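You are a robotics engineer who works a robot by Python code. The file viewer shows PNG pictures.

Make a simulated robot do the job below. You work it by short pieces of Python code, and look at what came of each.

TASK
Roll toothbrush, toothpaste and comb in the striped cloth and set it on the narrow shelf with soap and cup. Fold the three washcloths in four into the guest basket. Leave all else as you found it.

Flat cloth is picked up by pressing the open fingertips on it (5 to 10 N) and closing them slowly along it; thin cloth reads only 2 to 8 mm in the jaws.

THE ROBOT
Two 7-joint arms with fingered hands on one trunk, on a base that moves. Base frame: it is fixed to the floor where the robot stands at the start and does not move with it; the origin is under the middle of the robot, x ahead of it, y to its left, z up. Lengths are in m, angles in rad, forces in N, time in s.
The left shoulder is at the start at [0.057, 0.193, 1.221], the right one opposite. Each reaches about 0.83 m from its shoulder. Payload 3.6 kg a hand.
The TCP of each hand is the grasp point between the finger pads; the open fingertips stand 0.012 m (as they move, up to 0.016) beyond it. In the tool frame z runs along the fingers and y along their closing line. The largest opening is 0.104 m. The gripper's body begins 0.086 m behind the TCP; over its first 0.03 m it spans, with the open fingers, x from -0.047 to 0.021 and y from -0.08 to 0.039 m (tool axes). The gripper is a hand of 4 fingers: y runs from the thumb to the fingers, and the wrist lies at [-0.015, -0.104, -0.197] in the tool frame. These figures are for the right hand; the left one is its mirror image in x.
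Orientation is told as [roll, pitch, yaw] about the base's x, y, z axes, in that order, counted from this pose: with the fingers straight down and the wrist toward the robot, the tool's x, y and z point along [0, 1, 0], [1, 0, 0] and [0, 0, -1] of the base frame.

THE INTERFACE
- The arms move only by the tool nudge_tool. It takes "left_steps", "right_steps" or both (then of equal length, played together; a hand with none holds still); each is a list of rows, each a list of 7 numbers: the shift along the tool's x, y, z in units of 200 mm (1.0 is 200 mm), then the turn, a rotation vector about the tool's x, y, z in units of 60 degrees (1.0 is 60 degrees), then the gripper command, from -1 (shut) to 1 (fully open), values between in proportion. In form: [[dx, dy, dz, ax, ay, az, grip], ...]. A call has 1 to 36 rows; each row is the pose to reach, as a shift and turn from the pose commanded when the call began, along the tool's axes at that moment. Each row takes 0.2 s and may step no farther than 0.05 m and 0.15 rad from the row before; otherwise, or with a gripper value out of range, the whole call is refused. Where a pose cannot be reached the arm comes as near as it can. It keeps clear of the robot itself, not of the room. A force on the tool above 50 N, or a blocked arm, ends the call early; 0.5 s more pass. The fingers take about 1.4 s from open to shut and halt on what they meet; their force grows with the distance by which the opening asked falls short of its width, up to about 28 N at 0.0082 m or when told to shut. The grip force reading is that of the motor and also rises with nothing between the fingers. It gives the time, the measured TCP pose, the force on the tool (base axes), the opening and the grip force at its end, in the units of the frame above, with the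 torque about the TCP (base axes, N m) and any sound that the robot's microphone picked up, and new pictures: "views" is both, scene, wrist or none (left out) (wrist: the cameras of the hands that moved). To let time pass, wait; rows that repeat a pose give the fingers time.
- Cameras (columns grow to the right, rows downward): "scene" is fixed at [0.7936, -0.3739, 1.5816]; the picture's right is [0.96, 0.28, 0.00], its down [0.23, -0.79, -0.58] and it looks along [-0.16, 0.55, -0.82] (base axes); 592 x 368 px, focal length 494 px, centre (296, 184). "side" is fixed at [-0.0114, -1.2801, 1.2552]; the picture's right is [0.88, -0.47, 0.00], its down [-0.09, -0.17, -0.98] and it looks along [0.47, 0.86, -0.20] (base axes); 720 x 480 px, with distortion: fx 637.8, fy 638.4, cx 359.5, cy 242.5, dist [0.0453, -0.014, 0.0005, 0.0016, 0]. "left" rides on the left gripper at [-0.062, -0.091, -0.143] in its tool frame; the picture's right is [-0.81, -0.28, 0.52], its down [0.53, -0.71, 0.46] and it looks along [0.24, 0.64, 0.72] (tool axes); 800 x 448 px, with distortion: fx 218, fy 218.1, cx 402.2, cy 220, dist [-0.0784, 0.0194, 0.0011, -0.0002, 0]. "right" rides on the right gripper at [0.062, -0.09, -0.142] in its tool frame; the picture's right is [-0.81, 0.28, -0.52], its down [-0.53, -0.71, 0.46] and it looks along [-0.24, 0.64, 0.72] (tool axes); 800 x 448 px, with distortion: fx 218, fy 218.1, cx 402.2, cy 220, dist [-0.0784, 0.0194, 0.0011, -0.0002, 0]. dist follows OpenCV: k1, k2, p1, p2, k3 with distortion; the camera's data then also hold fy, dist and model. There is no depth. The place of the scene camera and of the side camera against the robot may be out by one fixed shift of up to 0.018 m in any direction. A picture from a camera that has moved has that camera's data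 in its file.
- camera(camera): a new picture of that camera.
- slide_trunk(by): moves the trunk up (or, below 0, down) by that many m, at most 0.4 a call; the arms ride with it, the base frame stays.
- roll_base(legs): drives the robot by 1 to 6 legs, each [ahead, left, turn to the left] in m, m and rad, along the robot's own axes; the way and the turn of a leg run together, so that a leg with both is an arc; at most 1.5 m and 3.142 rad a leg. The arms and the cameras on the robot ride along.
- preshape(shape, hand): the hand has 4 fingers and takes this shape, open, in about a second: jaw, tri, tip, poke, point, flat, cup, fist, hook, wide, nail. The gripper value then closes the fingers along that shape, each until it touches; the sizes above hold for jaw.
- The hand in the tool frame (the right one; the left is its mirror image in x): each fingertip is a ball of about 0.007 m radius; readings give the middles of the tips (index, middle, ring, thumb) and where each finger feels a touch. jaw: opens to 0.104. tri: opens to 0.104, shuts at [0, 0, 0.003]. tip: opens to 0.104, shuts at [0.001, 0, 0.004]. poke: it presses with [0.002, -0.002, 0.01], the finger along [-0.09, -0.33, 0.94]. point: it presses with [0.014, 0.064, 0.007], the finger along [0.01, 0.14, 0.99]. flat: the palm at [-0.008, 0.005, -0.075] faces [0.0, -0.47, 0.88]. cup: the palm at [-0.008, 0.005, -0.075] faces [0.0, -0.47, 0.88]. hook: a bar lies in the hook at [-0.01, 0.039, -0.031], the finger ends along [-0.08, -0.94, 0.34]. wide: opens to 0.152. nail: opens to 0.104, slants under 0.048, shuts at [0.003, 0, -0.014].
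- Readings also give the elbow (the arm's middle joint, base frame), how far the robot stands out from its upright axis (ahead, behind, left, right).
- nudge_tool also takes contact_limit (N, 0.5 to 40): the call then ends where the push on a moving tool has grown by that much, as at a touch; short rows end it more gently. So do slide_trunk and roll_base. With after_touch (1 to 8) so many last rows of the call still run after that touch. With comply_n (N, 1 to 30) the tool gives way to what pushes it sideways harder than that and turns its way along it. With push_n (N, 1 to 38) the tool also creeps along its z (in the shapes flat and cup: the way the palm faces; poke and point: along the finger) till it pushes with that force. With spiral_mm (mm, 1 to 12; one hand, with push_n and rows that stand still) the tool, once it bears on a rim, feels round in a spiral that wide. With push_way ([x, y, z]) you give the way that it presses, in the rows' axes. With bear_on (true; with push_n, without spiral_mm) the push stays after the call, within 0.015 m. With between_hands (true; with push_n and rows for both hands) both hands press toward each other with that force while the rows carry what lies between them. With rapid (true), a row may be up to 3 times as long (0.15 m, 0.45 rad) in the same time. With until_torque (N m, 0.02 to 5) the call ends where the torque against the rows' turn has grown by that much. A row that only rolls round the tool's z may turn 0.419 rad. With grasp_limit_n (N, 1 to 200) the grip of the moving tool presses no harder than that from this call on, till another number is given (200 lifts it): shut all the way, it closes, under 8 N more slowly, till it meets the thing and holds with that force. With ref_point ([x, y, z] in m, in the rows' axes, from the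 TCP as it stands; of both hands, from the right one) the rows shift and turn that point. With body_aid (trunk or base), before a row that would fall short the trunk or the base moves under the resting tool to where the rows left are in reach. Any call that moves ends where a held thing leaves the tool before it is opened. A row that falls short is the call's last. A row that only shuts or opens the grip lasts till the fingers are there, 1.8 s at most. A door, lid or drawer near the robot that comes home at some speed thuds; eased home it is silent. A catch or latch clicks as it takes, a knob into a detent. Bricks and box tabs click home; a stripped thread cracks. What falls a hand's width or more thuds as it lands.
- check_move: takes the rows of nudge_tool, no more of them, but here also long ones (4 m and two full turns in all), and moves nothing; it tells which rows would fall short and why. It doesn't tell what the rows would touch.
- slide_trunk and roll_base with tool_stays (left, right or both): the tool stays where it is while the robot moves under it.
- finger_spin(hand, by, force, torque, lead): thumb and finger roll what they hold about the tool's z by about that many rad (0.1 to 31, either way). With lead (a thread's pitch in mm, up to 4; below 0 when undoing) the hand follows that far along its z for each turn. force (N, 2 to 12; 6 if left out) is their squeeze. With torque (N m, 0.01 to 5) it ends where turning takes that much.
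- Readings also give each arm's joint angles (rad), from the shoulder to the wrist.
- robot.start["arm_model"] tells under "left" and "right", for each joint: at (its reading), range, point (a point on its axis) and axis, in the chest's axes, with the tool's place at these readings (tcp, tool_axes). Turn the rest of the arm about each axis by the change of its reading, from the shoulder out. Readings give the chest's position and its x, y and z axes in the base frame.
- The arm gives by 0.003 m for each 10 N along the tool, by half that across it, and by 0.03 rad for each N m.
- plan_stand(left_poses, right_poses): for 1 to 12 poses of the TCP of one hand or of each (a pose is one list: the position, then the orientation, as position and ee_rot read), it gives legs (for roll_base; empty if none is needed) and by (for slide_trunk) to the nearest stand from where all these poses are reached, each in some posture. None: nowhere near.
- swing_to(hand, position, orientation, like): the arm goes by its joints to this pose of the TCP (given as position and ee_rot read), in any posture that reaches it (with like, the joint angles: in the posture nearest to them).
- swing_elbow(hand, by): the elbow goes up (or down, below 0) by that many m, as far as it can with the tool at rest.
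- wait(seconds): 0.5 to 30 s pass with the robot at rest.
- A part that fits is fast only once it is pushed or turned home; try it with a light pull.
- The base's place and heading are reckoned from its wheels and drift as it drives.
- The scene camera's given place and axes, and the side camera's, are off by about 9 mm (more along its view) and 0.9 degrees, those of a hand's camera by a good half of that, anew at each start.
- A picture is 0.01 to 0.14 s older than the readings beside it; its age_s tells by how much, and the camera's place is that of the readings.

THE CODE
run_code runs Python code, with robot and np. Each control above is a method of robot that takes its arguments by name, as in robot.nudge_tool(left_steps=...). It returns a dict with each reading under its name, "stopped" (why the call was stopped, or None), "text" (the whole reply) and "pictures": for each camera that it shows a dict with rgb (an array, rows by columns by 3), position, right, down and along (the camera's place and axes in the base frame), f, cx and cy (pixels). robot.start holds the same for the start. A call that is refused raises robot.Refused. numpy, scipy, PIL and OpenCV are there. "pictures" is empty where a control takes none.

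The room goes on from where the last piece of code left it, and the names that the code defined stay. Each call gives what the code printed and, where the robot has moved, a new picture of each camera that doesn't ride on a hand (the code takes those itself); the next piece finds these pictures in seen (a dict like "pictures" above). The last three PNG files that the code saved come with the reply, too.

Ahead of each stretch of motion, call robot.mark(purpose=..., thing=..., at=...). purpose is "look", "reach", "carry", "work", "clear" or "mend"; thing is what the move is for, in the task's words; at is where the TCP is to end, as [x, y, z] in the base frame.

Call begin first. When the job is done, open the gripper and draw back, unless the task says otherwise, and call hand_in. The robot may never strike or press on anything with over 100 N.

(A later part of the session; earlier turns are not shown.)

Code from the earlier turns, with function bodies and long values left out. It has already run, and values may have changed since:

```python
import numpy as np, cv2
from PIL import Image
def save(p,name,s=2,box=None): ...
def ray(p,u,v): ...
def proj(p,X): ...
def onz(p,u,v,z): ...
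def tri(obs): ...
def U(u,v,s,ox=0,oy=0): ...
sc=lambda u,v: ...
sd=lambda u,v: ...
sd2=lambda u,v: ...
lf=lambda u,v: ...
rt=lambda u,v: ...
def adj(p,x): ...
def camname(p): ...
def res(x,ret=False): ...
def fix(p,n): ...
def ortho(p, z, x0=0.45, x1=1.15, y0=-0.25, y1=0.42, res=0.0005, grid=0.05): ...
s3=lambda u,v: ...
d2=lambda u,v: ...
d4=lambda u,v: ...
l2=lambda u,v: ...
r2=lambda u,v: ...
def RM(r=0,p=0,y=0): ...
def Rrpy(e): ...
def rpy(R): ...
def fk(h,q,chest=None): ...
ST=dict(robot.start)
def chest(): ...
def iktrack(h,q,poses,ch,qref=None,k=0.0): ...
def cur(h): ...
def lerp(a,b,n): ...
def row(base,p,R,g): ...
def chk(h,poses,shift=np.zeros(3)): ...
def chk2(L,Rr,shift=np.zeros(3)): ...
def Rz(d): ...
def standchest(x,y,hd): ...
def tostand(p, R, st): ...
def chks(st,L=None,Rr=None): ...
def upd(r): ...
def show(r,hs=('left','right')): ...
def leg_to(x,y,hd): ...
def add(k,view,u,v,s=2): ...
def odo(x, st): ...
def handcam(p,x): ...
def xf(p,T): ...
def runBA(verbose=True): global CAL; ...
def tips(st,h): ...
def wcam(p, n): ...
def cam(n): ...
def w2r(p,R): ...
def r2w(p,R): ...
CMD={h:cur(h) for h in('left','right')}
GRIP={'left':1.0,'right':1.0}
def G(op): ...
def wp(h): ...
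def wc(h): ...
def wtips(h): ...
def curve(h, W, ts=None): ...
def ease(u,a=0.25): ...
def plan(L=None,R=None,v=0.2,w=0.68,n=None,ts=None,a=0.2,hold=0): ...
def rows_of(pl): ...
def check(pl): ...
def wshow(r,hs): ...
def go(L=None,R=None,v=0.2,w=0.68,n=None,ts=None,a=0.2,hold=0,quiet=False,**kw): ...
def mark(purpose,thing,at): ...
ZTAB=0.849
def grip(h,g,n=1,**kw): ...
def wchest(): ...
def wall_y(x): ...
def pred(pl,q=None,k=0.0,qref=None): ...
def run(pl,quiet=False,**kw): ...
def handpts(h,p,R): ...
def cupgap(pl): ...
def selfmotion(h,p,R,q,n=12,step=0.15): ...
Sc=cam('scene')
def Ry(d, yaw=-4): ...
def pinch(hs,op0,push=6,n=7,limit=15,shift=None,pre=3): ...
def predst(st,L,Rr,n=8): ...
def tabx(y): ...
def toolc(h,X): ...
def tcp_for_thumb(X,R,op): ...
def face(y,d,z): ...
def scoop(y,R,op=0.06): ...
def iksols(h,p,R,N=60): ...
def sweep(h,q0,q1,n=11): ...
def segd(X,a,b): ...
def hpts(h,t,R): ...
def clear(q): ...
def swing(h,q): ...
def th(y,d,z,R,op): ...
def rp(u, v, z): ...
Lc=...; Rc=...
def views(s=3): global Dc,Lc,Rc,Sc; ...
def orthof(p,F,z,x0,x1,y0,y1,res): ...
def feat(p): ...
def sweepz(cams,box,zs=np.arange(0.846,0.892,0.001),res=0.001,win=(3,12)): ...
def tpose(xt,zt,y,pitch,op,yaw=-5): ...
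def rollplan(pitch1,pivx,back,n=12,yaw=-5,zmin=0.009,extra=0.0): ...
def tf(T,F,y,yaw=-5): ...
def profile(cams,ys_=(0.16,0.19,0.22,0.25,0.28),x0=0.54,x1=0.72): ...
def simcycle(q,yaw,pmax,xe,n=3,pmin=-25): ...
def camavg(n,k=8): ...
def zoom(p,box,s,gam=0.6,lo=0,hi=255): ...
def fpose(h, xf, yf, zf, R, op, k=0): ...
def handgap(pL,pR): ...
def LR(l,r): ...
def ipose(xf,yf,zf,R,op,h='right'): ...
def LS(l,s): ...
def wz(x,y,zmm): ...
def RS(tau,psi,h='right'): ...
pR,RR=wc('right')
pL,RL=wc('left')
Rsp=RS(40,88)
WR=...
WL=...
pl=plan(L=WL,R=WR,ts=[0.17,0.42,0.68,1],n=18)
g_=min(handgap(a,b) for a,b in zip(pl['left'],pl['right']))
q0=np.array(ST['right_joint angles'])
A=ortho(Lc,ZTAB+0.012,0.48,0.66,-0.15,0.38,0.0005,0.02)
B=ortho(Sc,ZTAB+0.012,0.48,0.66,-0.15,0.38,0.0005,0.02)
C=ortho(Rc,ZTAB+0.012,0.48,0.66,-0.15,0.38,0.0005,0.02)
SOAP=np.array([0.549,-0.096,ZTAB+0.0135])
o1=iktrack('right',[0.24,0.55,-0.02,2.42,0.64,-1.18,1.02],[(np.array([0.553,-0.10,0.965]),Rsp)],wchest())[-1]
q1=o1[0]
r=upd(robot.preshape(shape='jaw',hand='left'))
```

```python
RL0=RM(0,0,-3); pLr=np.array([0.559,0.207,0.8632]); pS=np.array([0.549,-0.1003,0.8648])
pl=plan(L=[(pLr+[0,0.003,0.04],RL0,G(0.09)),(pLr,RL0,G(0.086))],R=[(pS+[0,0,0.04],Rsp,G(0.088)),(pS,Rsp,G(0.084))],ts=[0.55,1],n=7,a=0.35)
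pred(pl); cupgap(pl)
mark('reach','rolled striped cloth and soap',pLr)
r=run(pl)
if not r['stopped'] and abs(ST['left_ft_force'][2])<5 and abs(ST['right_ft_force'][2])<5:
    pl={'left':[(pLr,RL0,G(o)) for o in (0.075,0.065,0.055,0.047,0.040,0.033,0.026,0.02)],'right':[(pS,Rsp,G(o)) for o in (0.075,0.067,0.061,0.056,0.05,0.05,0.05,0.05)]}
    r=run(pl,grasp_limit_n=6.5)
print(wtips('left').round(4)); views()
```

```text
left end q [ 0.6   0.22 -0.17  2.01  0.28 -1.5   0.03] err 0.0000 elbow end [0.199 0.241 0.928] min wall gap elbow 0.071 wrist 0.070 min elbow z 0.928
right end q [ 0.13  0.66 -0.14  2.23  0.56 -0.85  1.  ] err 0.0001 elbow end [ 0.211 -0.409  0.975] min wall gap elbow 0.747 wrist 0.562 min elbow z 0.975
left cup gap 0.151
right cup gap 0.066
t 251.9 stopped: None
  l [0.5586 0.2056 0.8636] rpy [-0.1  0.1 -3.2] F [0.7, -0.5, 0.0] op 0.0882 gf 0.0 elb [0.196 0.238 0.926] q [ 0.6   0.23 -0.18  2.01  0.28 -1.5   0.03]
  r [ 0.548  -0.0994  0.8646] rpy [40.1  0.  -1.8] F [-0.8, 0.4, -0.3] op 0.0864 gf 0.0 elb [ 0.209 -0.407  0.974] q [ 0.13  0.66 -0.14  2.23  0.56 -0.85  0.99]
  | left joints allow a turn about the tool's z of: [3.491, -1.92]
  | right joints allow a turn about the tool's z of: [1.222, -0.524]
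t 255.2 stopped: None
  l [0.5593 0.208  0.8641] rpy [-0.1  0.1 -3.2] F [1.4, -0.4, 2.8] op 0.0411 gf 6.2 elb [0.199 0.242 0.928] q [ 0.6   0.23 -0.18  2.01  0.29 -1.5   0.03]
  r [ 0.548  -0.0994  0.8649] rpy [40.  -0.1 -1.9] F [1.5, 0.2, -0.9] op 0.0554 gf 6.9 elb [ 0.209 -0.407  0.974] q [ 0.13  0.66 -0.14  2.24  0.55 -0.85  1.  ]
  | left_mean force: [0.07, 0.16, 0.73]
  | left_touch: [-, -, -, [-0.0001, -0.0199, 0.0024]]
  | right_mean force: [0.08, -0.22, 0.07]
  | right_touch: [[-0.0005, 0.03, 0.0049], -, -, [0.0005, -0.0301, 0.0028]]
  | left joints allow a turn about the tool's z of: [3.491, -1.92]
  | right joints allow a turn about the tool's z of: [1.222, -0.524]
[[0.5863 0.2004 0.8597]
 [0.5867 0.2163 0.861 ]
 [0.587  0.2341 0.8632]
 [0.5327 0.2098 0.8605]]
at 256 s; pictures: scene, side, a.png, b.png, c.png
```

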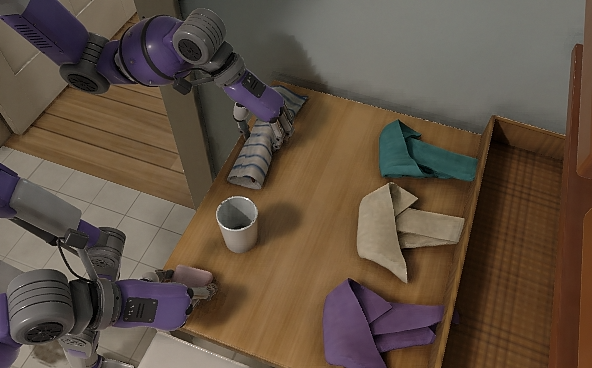

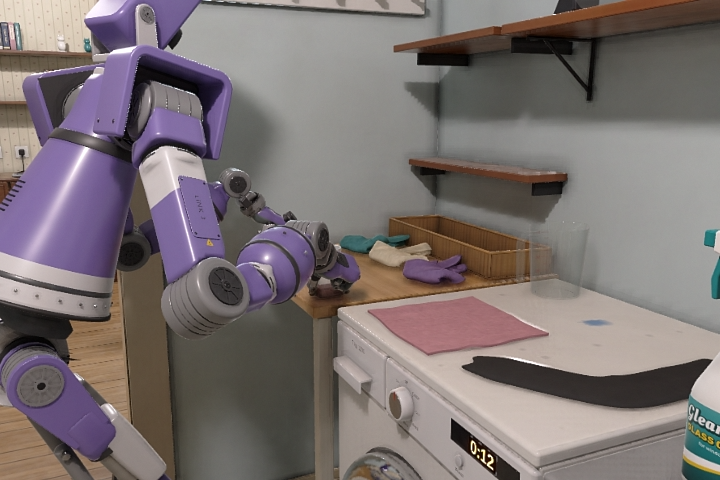

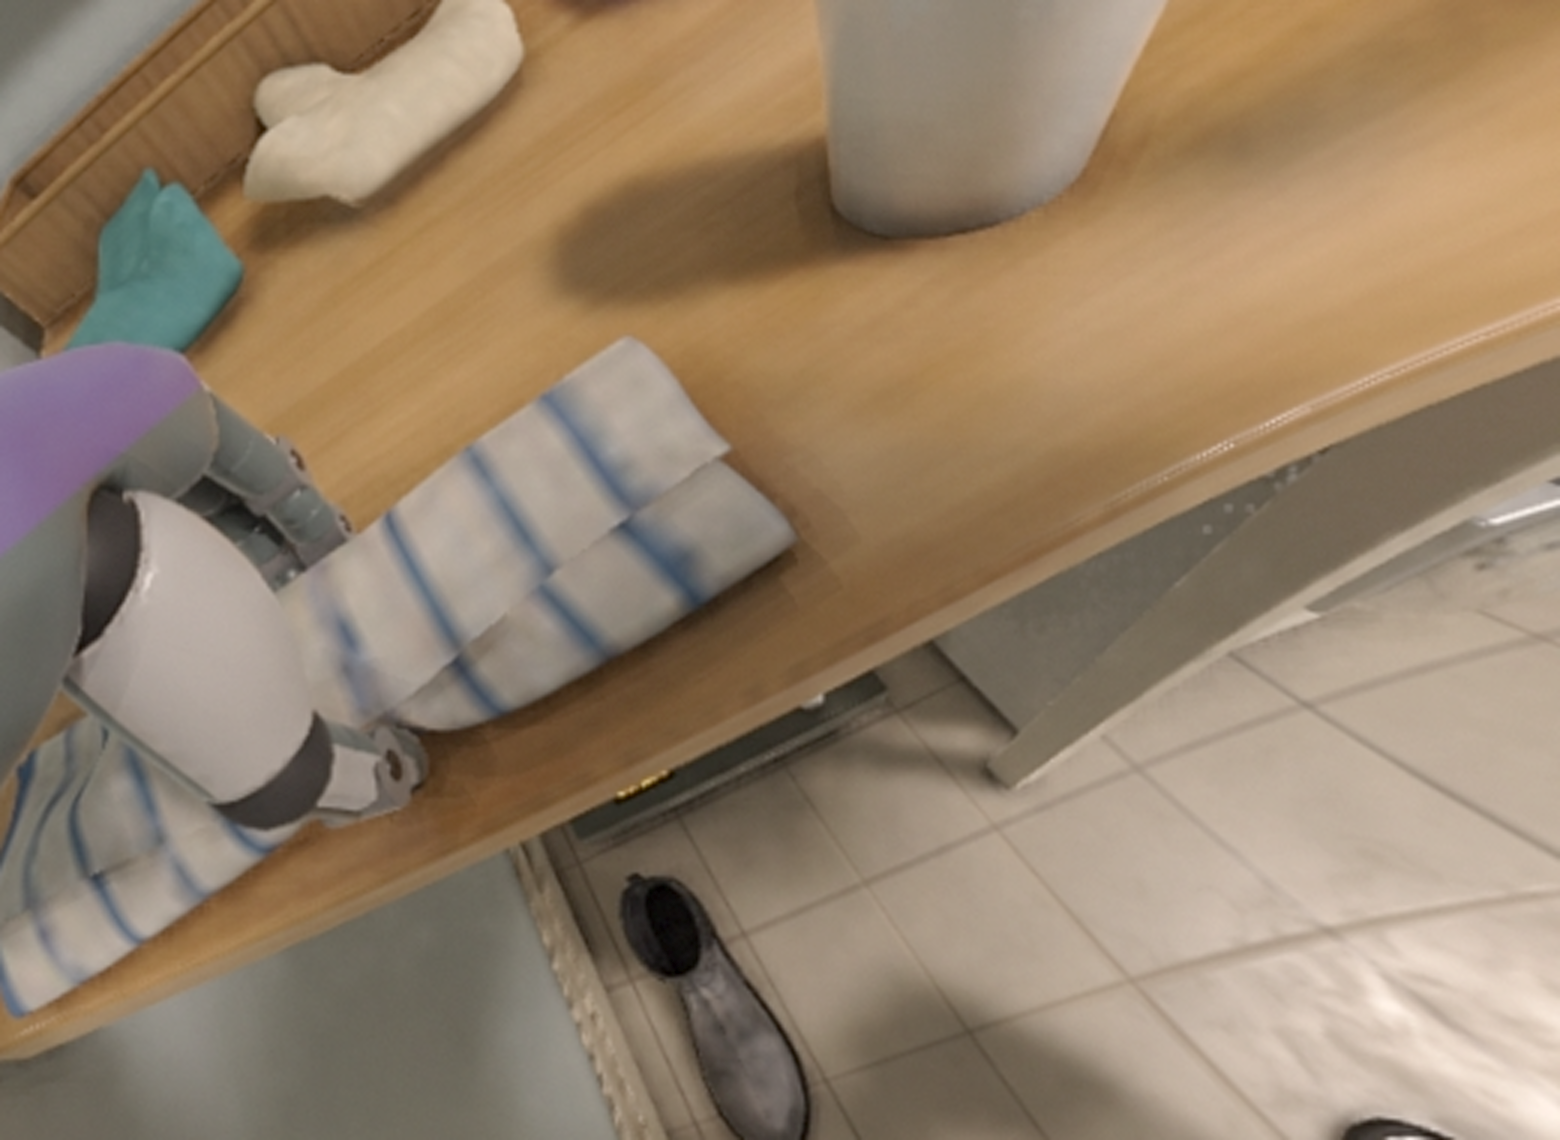

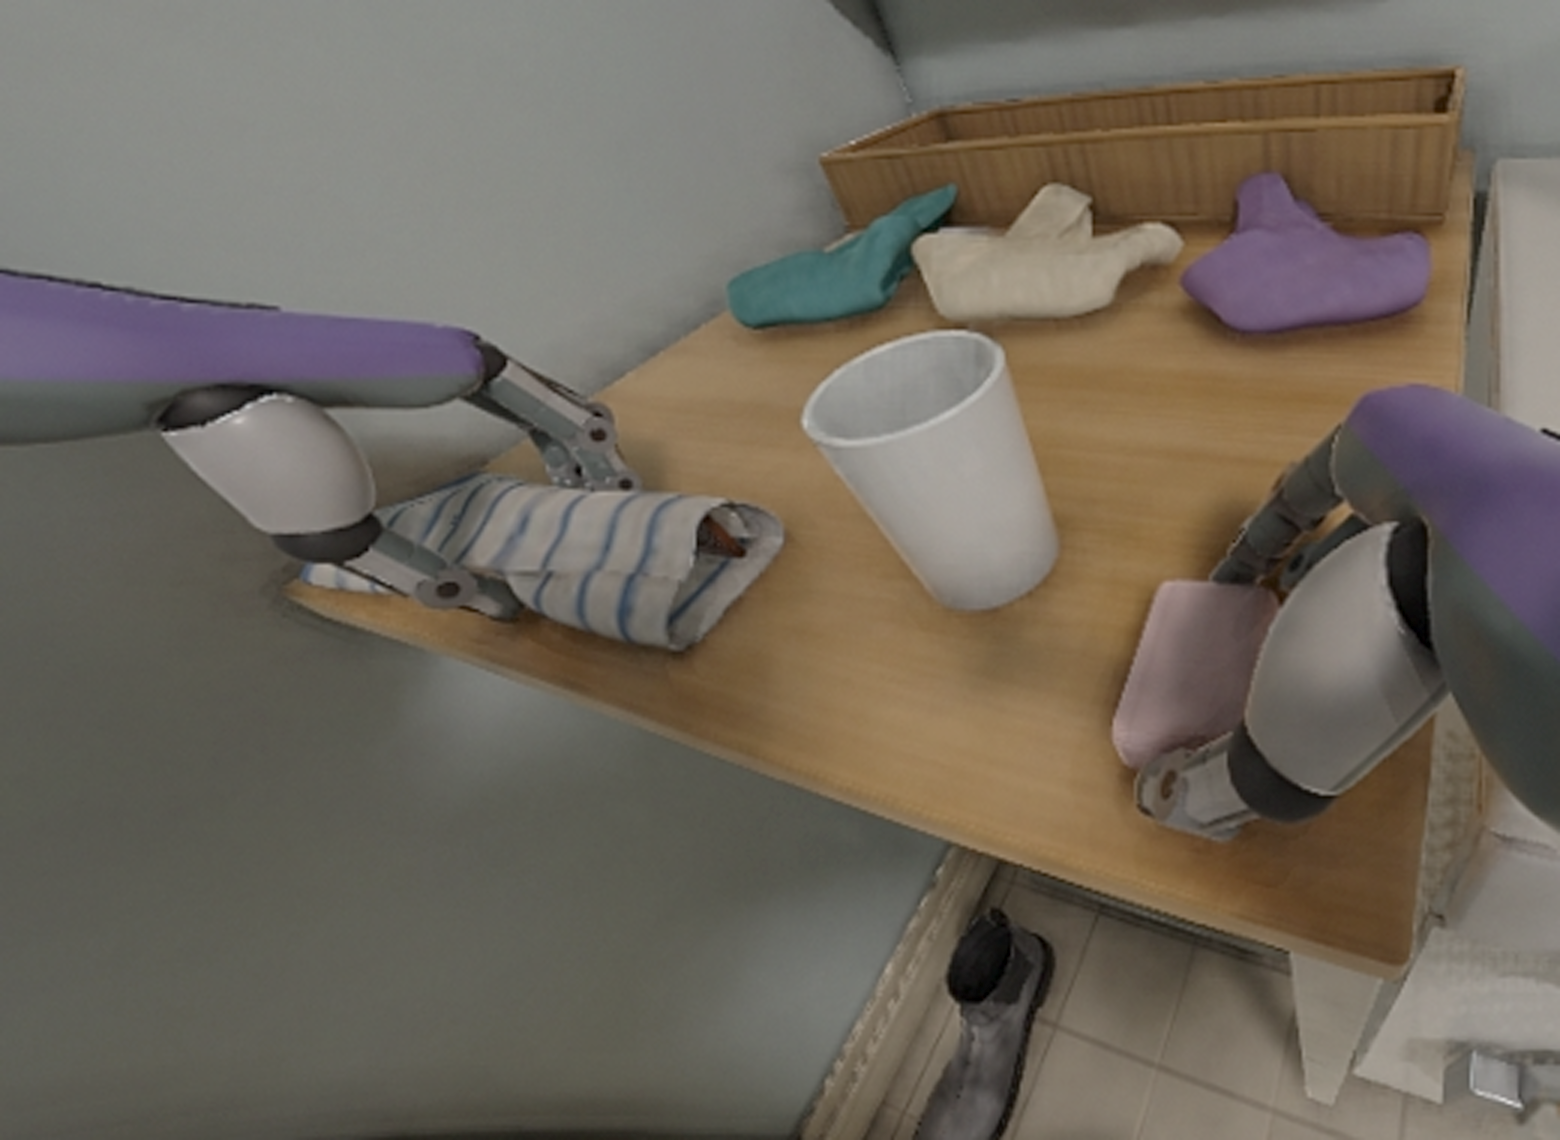

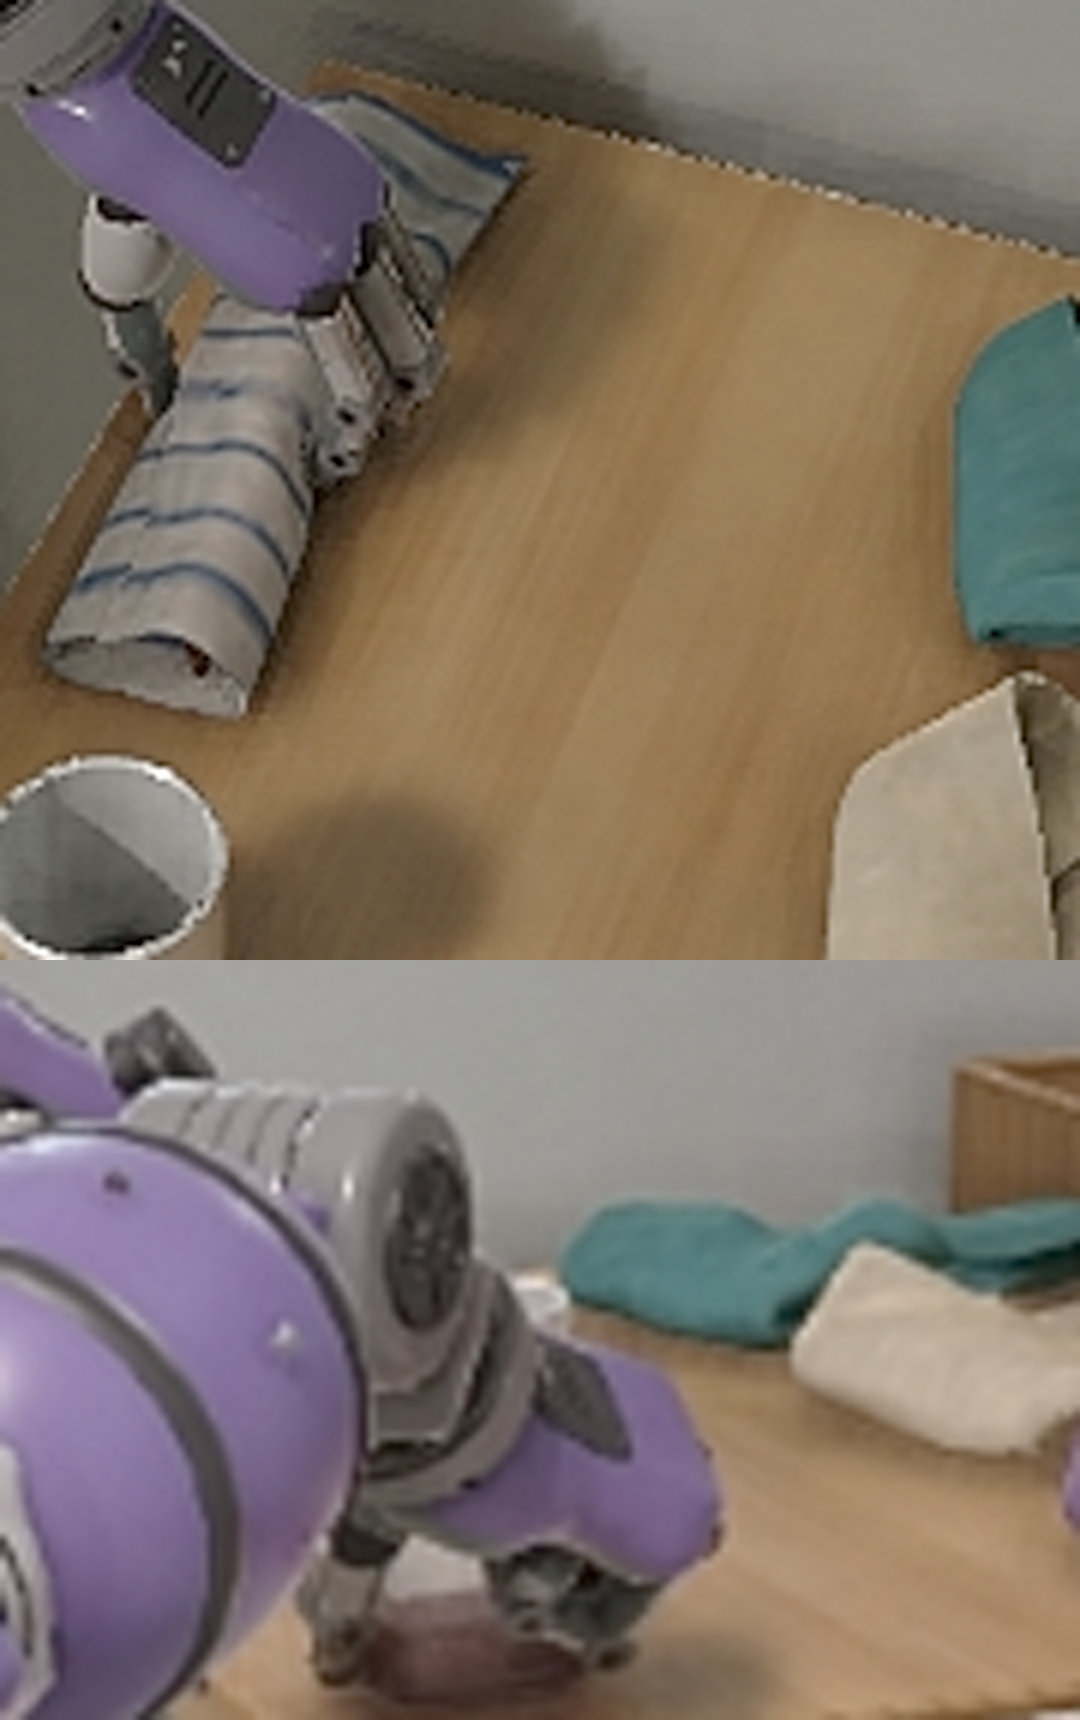

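```python
mark('carry','rolled striped cloth and soap',pLr+[0.01,0,0.06])
r=go(L=[(pLr+[0.002,0,0.02],RL0,None),(pLr+[0.012,-0.002,0.06],RM(0,-3,-3),None)],R=[(pS+[0,0,0.02],Rsp,None),(pS+[0.012,-0.012,0.06],Rsp,None)],n=7,a=0.3)
views()
def shelfx(y): return 1.004+(y+0.188)*0.026/0.536
ZSH=1.087
def pz(p,R):
    a,b=w2r(np.array(p,float),R); return [float(x) for x in np.r_[a,rpy(b)]]
PL_=((shelfx(0.16)+0.047,0.16,ZSH+0.03),RM(0,-28,-3.5)); PR_=((shelfx(-0.12)+0.05,-0.12,ZSH+0.017),RS(40,45)); PC_=((shelfx(-0.02)+0.058,-0.02,ZSH+0.055),RS(55,42))
for Ls,Rs_ in (([PL_],[PR_]),([PL_],[PR_,PC_])):
    q=robot.plan_stand(left_poses=[pz(*x) for x in Ls],right_poses=[pz(*x) for x in Rs_]); print({k:v for k,v in q.items() if k not in('pictures','text')})
```

```text
t 257.7 stopped: None
  l [0.571  0.2056 0.9217] rpy [-0.1 -2.8 -3.1] F [0.3, 0.0, -0.8] op 0.0408 gf 6.1 elb [0.228 0.247 0.935] q [ 0.7   0.22 -0.17  2.08  0.31 -1.62  0.06]
  r [ 0.5622 -0.1122  0.9251] rpy [40.   0.1 -1.8] F [1.3, -0.1, -1.2] op 0.0554 gf 6.6 elb [ 0.237 -0.427  0.992] q [ 0.21  0.75 -0.05  2.33  0.68 -1.    1.06]
  | left_touch: [[-0.0064, 0.0206, 0.0048], -, -, [0.0, -0.0196, 0.0024]]
  | right_touch: [[-0.0003, 0.0299, 0.0032], -, -, [0.0008, -0.03, 0.0024]]
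  | left joints allow a turn about the tool's z of: [3.665, -1.571]
  | right joints allow a turn about the tool's z of: [1.92, -0.524]
{'stopped': None, 'legs': None, 'by': None}
{'stopped': None, 'legs': None, 'by': None}
at 258 s; pictures: scene, side, a.png, b.png, c.png
```

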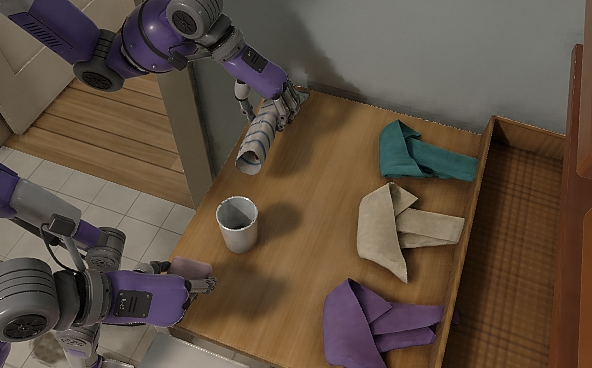

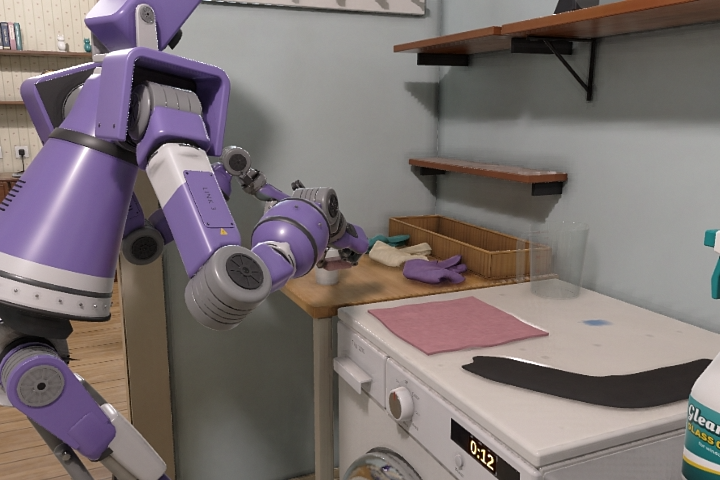

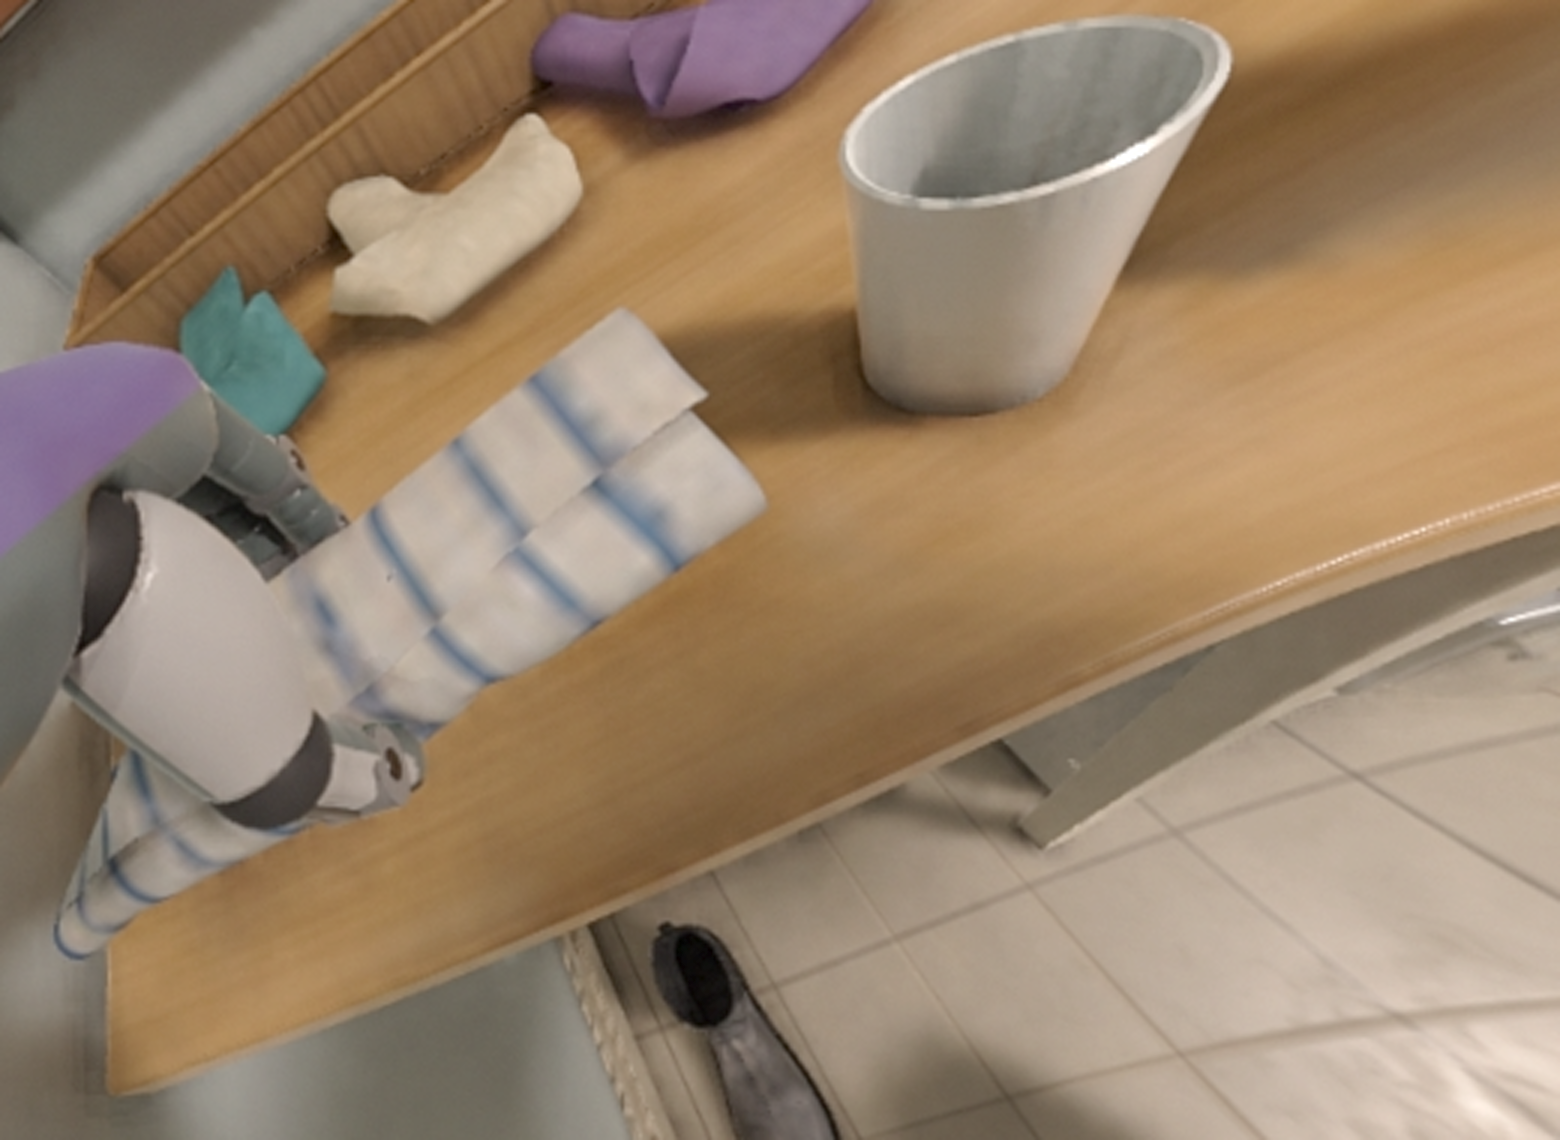

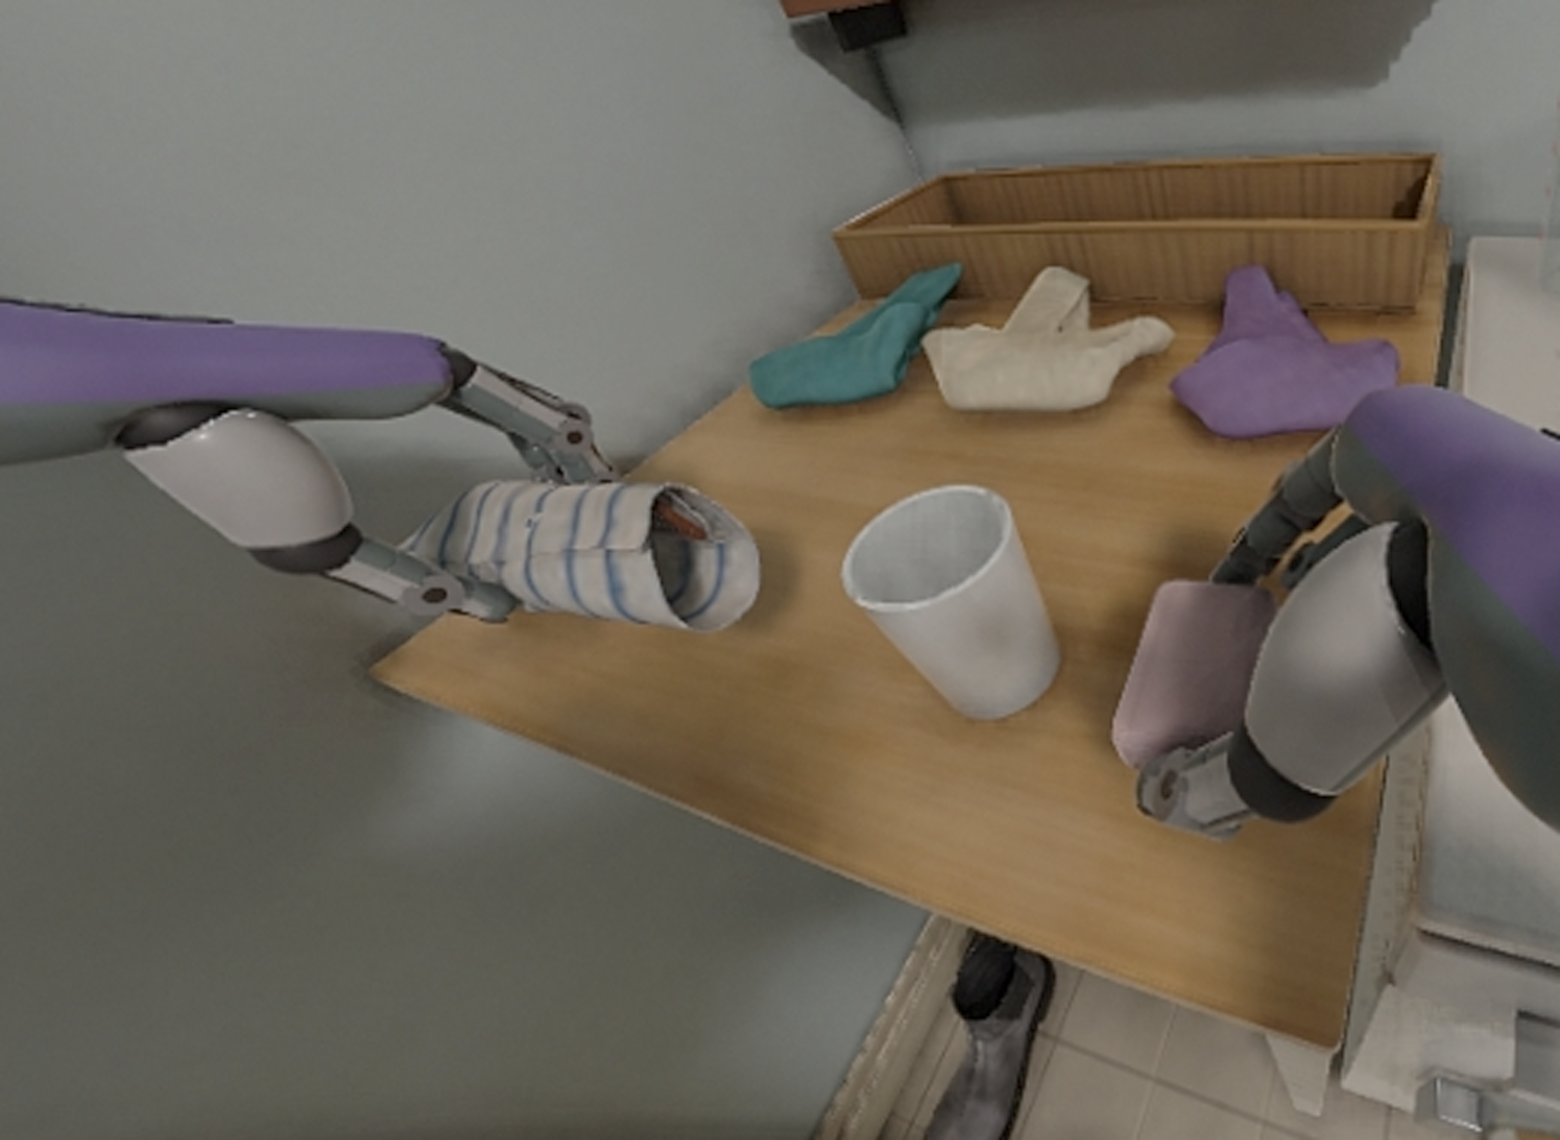

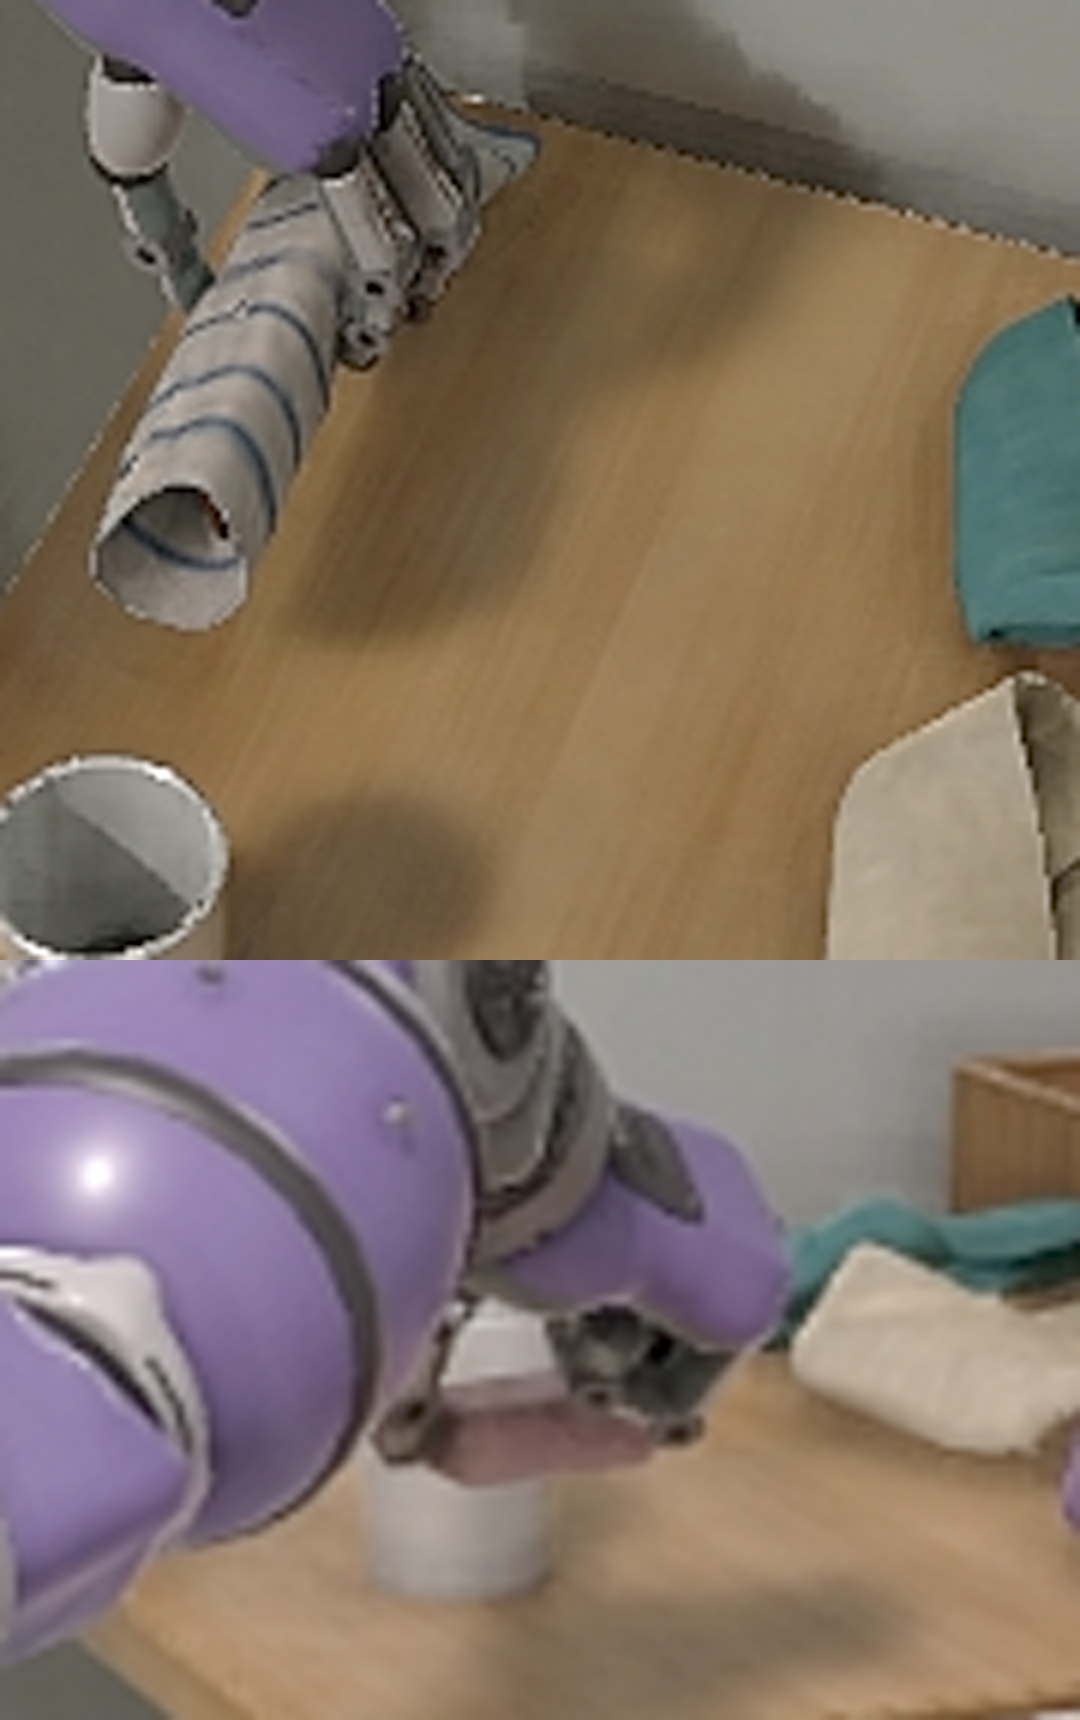

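```python
for pit in (-28,-38,-48,-60):
    P=((shelfx(0.16)+0.042,0.16,ZSH+0.03),RM(0,pit,-3.5))
    q=robot.plan_stand(left_poses=[pz(*P)]); print('L',pit,q['text'][:200].replace('\n',' | '))
for tau,psi in ((40,45),(40,35),(55,35),(70,35)):
    P=((shelfx(-0.12)+0.045,-0.12,ZSH+0.017),RS(tau,psi))
    q=robot.plan_stand(right_poses=[pz(*P)]); print('R',tau,psi,q['text'][:200].replace('\n',' | '))
st=(0.225,-0.05,-4)
print(chks(st,[PL_],[PR_]))
print(wchest()[0], [fk(h,ST[h+'_joint angles'],wchest())[2][1].round(3) for h in('left','right')])
```

```text
L -28 legs: [[0.075, 0.0, 0.0], [0.0, 0.0, -1.047]] | by: 0.0
L -38 legs: [[0.075, 0.0, 0.0], [0.0, 0.0, -1.047]] | by: 0.0
L -48 legs: [[0.075, 0.0, 0.0], [0.0, 0.0, -1.047]] | by: -0.1
L -60 legs: [[0.075, 0.0, 0.0], [0.0, 0.0, -1.047]] | by: -0.1
R 40 45 legs: [[0.075, -0.075, 0.0], [0.0, 0.0, 1.047]] | by: 0.0
R 40 35 legs: [[0.075, -0.075, 0.0], [0.0, 0.0, 1.047]] | by: 0.0
R 55 35 legs: [[0.075, -0.075, 0.0], [0.0, 0.0, 0.524]] | by: 0.0
R 70 35 legs: [[0.075, 0.0, 0.0], [0.0, 0.0, 0.524]] | by: 0.0
right hand would fall short: row 1 (row 1: the arm is stretched; short by 0.029 m and 0.035 rad; no clear posture reaches the last pose from here; it does with the base 0.1 m ahead and 0.0 to the left; with body_aid the robot looks for a place from which the rows are in reach)
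[ 0.15014119 -0.03217066  1.2299    ] [array([0.127, 0.16 , 1.222]), array([ 0.209, -0.217,  1.222])]
at 258 s; pictures: scene, side
```

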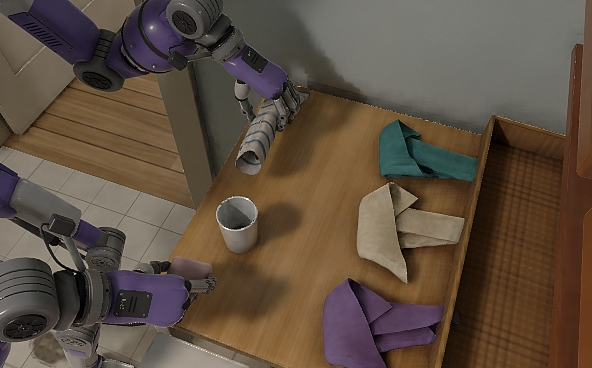

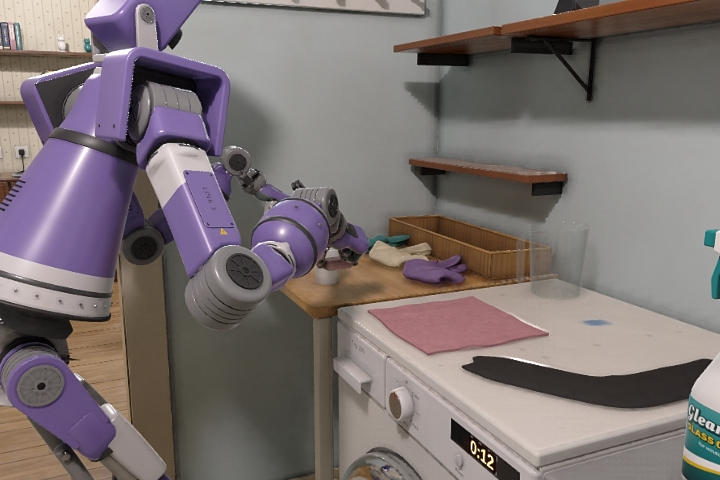

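```python
st=(0.235,-0.04,4)
PL_=((shelfx(0.16)+0.045,0.16,ZSH+0.03),RM(0,-33,-3.5)); PR_=((shelfx(-0.13)+0.045,-0.13,ZSH+0.017),RS(42,45)); PC_=((shelfx(-0.03)+0.055,-0.03,ZSH+0.055),RS(58,50))
predst(st,[((0.95,0.16,1.17),RM(0,-30,-3.5)),PL_],[((0.95,-0.13,1.15),RS(42,50)),PR_,((0.9,-0.1,1.15),RS(50,50)),((0.56,-0.05,0.96),RS(58,50)),((0.594,0.004,0.902),RS(58,50)),((0.7,0.0,1.0),RS(58,50)),PC_])
print(robot.check_move(left_steps=[row(cur('left'),*tostand(*PL_,st),1)])['text'])
print(robot.check_move(right_steps=[row(cur('right'),*tostand(*PR_,st),1)])['text'])
print(robot.check_move(right_steps=[row(cur('right'),*tostand(*PC_,st),1)])['text'])
print(leg_to(*st))
```

```text
l [0.95 0.16 1.17] [ 1.43  0.1  -0.15  1.43  0.21 -1.27  0.05] err 0.000 elb [0.56 0.21 1.09] gap 0.107
   l [1.066 0.16  1.117] [ 1.75  0.01 -0.16  0.48  0.27 -0.61 -0.11] err 0.000 elb [0.59 0.18 1.18] gap 0.131
   r [ 0.95 -0.13  1.15] [ 1.47  0.29 -0.42  1.49  0.29 -1.51  1.38] err 0.000 elb [ 0.59 -0.28  1.1 ] gap 0.594
   r [ 1.052 -0.13   1.104] [ 1.67  0.13 -0.47  0.79  0.18 -1.09  1.38] err 0.000 elb [ 0.61 -0.23  1.15] gap 0.540
   r [ 0.9  -0.1   1.15] [ 1.3   0.29 -0.4   1.8   0.23 -1.55  1.53] err 0.000 elb [ 0.56 -0.28  1.06] gap 0.598
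   r [ 0.56 -0.05  0.96] [-0.17  0.23 -0.71  2.51 -0.9  -0.94  1.9 ] err 0.028 elb [ 0.16 -0.29  0.95] gap 0.628
   r [0.594 0.004 0.902] [-0.04  0.13 -0.72  2.31 -0.86 -0.93  1.9 ] err 0.000 elb [ 0.19 -0.25  0.93] gap 0.591
   r [0.7 0.  1. ] [ 0.4  -0.01 -0.58  2.34 -0.48 -1.3   1.57] err 0.000 elb [ 0.33 -0.2   0.91] gap 0.532
   r [ 1.067 -0.03   1.142] [ 1.66 -0.09 -0.19  0.71  0.   -0.83  1.38] err 0.000 elb [ 0.61 -0.17  1.15] gap 0.479
every row is in reach
left fingertips at the last pose, as now bent (base frame): [[0.934, 0.267, 1.13], [0.933, 0.284, 1.131], [0.928, 0.3, 1.133], [0.889, 0.269, 1.102]]
every row is in reach
right fingertips at the last pose, as now bent (base frame): [[0.964, -0.039, 1.1], [0.905, -0.055, 1.14], [0.895, -0.067, 1.135], [0.908, 0.003, 1.101]]
every row is in reach
right fingertips at the last pose, as now bent (base frame): [[0.967, 0.065, 1.139], [0.905, 0.037, 1.164], [0.897, 0.025, 1.155], [0.907, 0.102, 1.14]]
[0.12033835397535717, -0.013146221897096626, -0.1391868299202268]
at 258 s; pictures: scene, side
```

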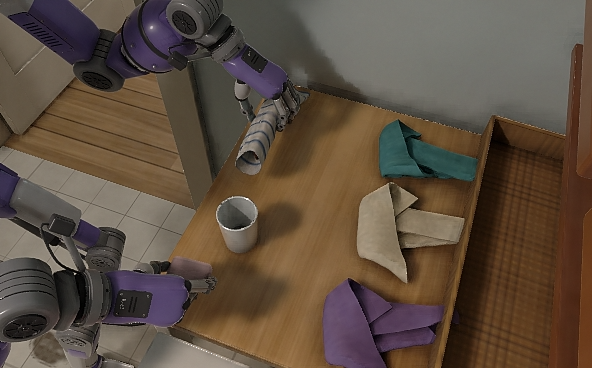

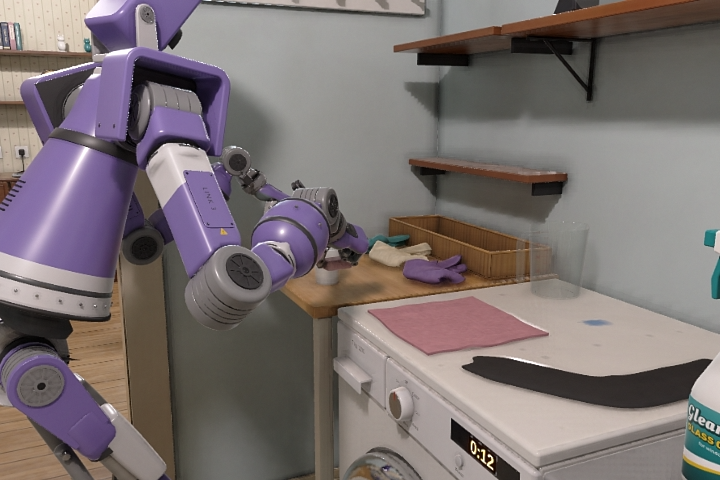

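```python
st=(0.232,-0.04,2)
pl=plan(L=[((0.59,0.202,0.98),RM(0,-9,-1),None),((0.66,0.195,1.06),RM(0,-20,3),None)],R=[((0.585,-0.10,0.98),RS(40,82),None),((0.68,-0.06,1.06),RS(41,68),None)],v=0.15,a=0.3)
pred(pl); cupgap(pl); print(min(handgap(a,b) for a,b in zip(pl['left'],pl['right'])),len(pl['left']))
mark('carry','rolled striped cloth and soap',PL_[0])
r=run(pl)
if not r['stopped']:
    r=upd(robot.roll_base(legs=[leg_to(*st)])); 
    for h in('left','right'): CMD[h]=cur(h)
    wshow(r,['left','right']); print(ST['robot x, y, heading'])
Lc=cam('left'); Rc=cam('right'); Sc=cam('scene'); Dc=cam('side')
zoom(Lc,(0,0,800,448),2,0.75).save('a.png') if False else None
def full(p,s=2,g=0.75): return (255*(cv2.resize(p['rgb'],None,fx=s,fy=s,interpolation=cv2.INTER_CUBIC)/255.)**g).astype('u1')
Image.fromarray(full(Lc)).save('a.png'); Image.fromarray(full(Rc)).save('b.png')
```

```text
left end q [ 1.01  0.12 -0.21  2.02  0.16 -1.59  0.16] err 0.0002 elbow end [0.317 0.233 0.983] min wall gap elbow 0.089 wrist 0.099 min elbow z 0.939
right end q [ 0.95  0.5  -0.32  2.18  0.4  -1.6   1.42] err 0.0001 elbow end [ 0.404 -0.319  1.   ] min wall gap elbow 0.643 wrist 0.472 min elbow z 0.982
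left cup gap 0.155
right cup gap 0.069
0.14664389847786422 11
t 260.9 stopped: None
  l [0.6605 0.1956 1.0607] rpy [ -0.1 -19.8   2.9] F [-0.2, -0.9, -1.0] op 0.0406 gf 6.1 elb [0.315 0.259 0.992] q [ 1.04  0.21 -0.28  2.02  0.22 -1.57  0.26]
  r [ 0.6798 -0.0594  1.0603] rpy [ 40.8   0.  -22. ] F [-0.3, 0.4, -0.1] op 0.055 gf 6.3 elb [ 0.404 -0.318  1.   ] q [ 0.96  0.49 -0.32  2.18  0.39 -1.61  1.42]
  | left_touch: [[-0.0061, 0.0211, 0.0047], -, -, [0.0007, -0.0202, 0.0024]]
  | right_touch: [[0.0007, 0.03, 0.0037], -, -, [-0.0007, -0.0301, 0.0033]]
  | left joints allow a turn about the tool's z of: [3.665, -1.571]
  | right joints allow a turn about the tool's z of: [0.524, -1.222]
t 265.9 stopped: None
  l [0.8143 0.1058 1.0601] rpy [  0.  -19.9  -6.7] F [-0.3, 1.0, -1.2] op 0.0407 gf 6.8 elb [0.482 0.223 0.994] q [ 1.04  0.22 -0.28  2.02  0.22 -1.57  0.26]
  r [ 0.789  -0.1501  1.0578] rpy [ 40.8   0.  -31.6] F [0.0, 0.5, -0.1] op 0.055 gf 6.4 elb [ 0.477 -0.358  0.997] q [ 0.96  0.49 -0.32  2.18  0.39 -1.61  1.41]
  | left_touch: [[-0.006, 0.0207, 0.0043], -, -, [-0.0002, -0.0207, 0.0016]]
  | right_touch: [[0.0005, 0.0298, 0.004], -, -, [0.0006, -0.0296, 0.003]]
[0.2342, -0.0386, 0.043]
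at 266 s; pictures: scene, side, a.png, b.png
```

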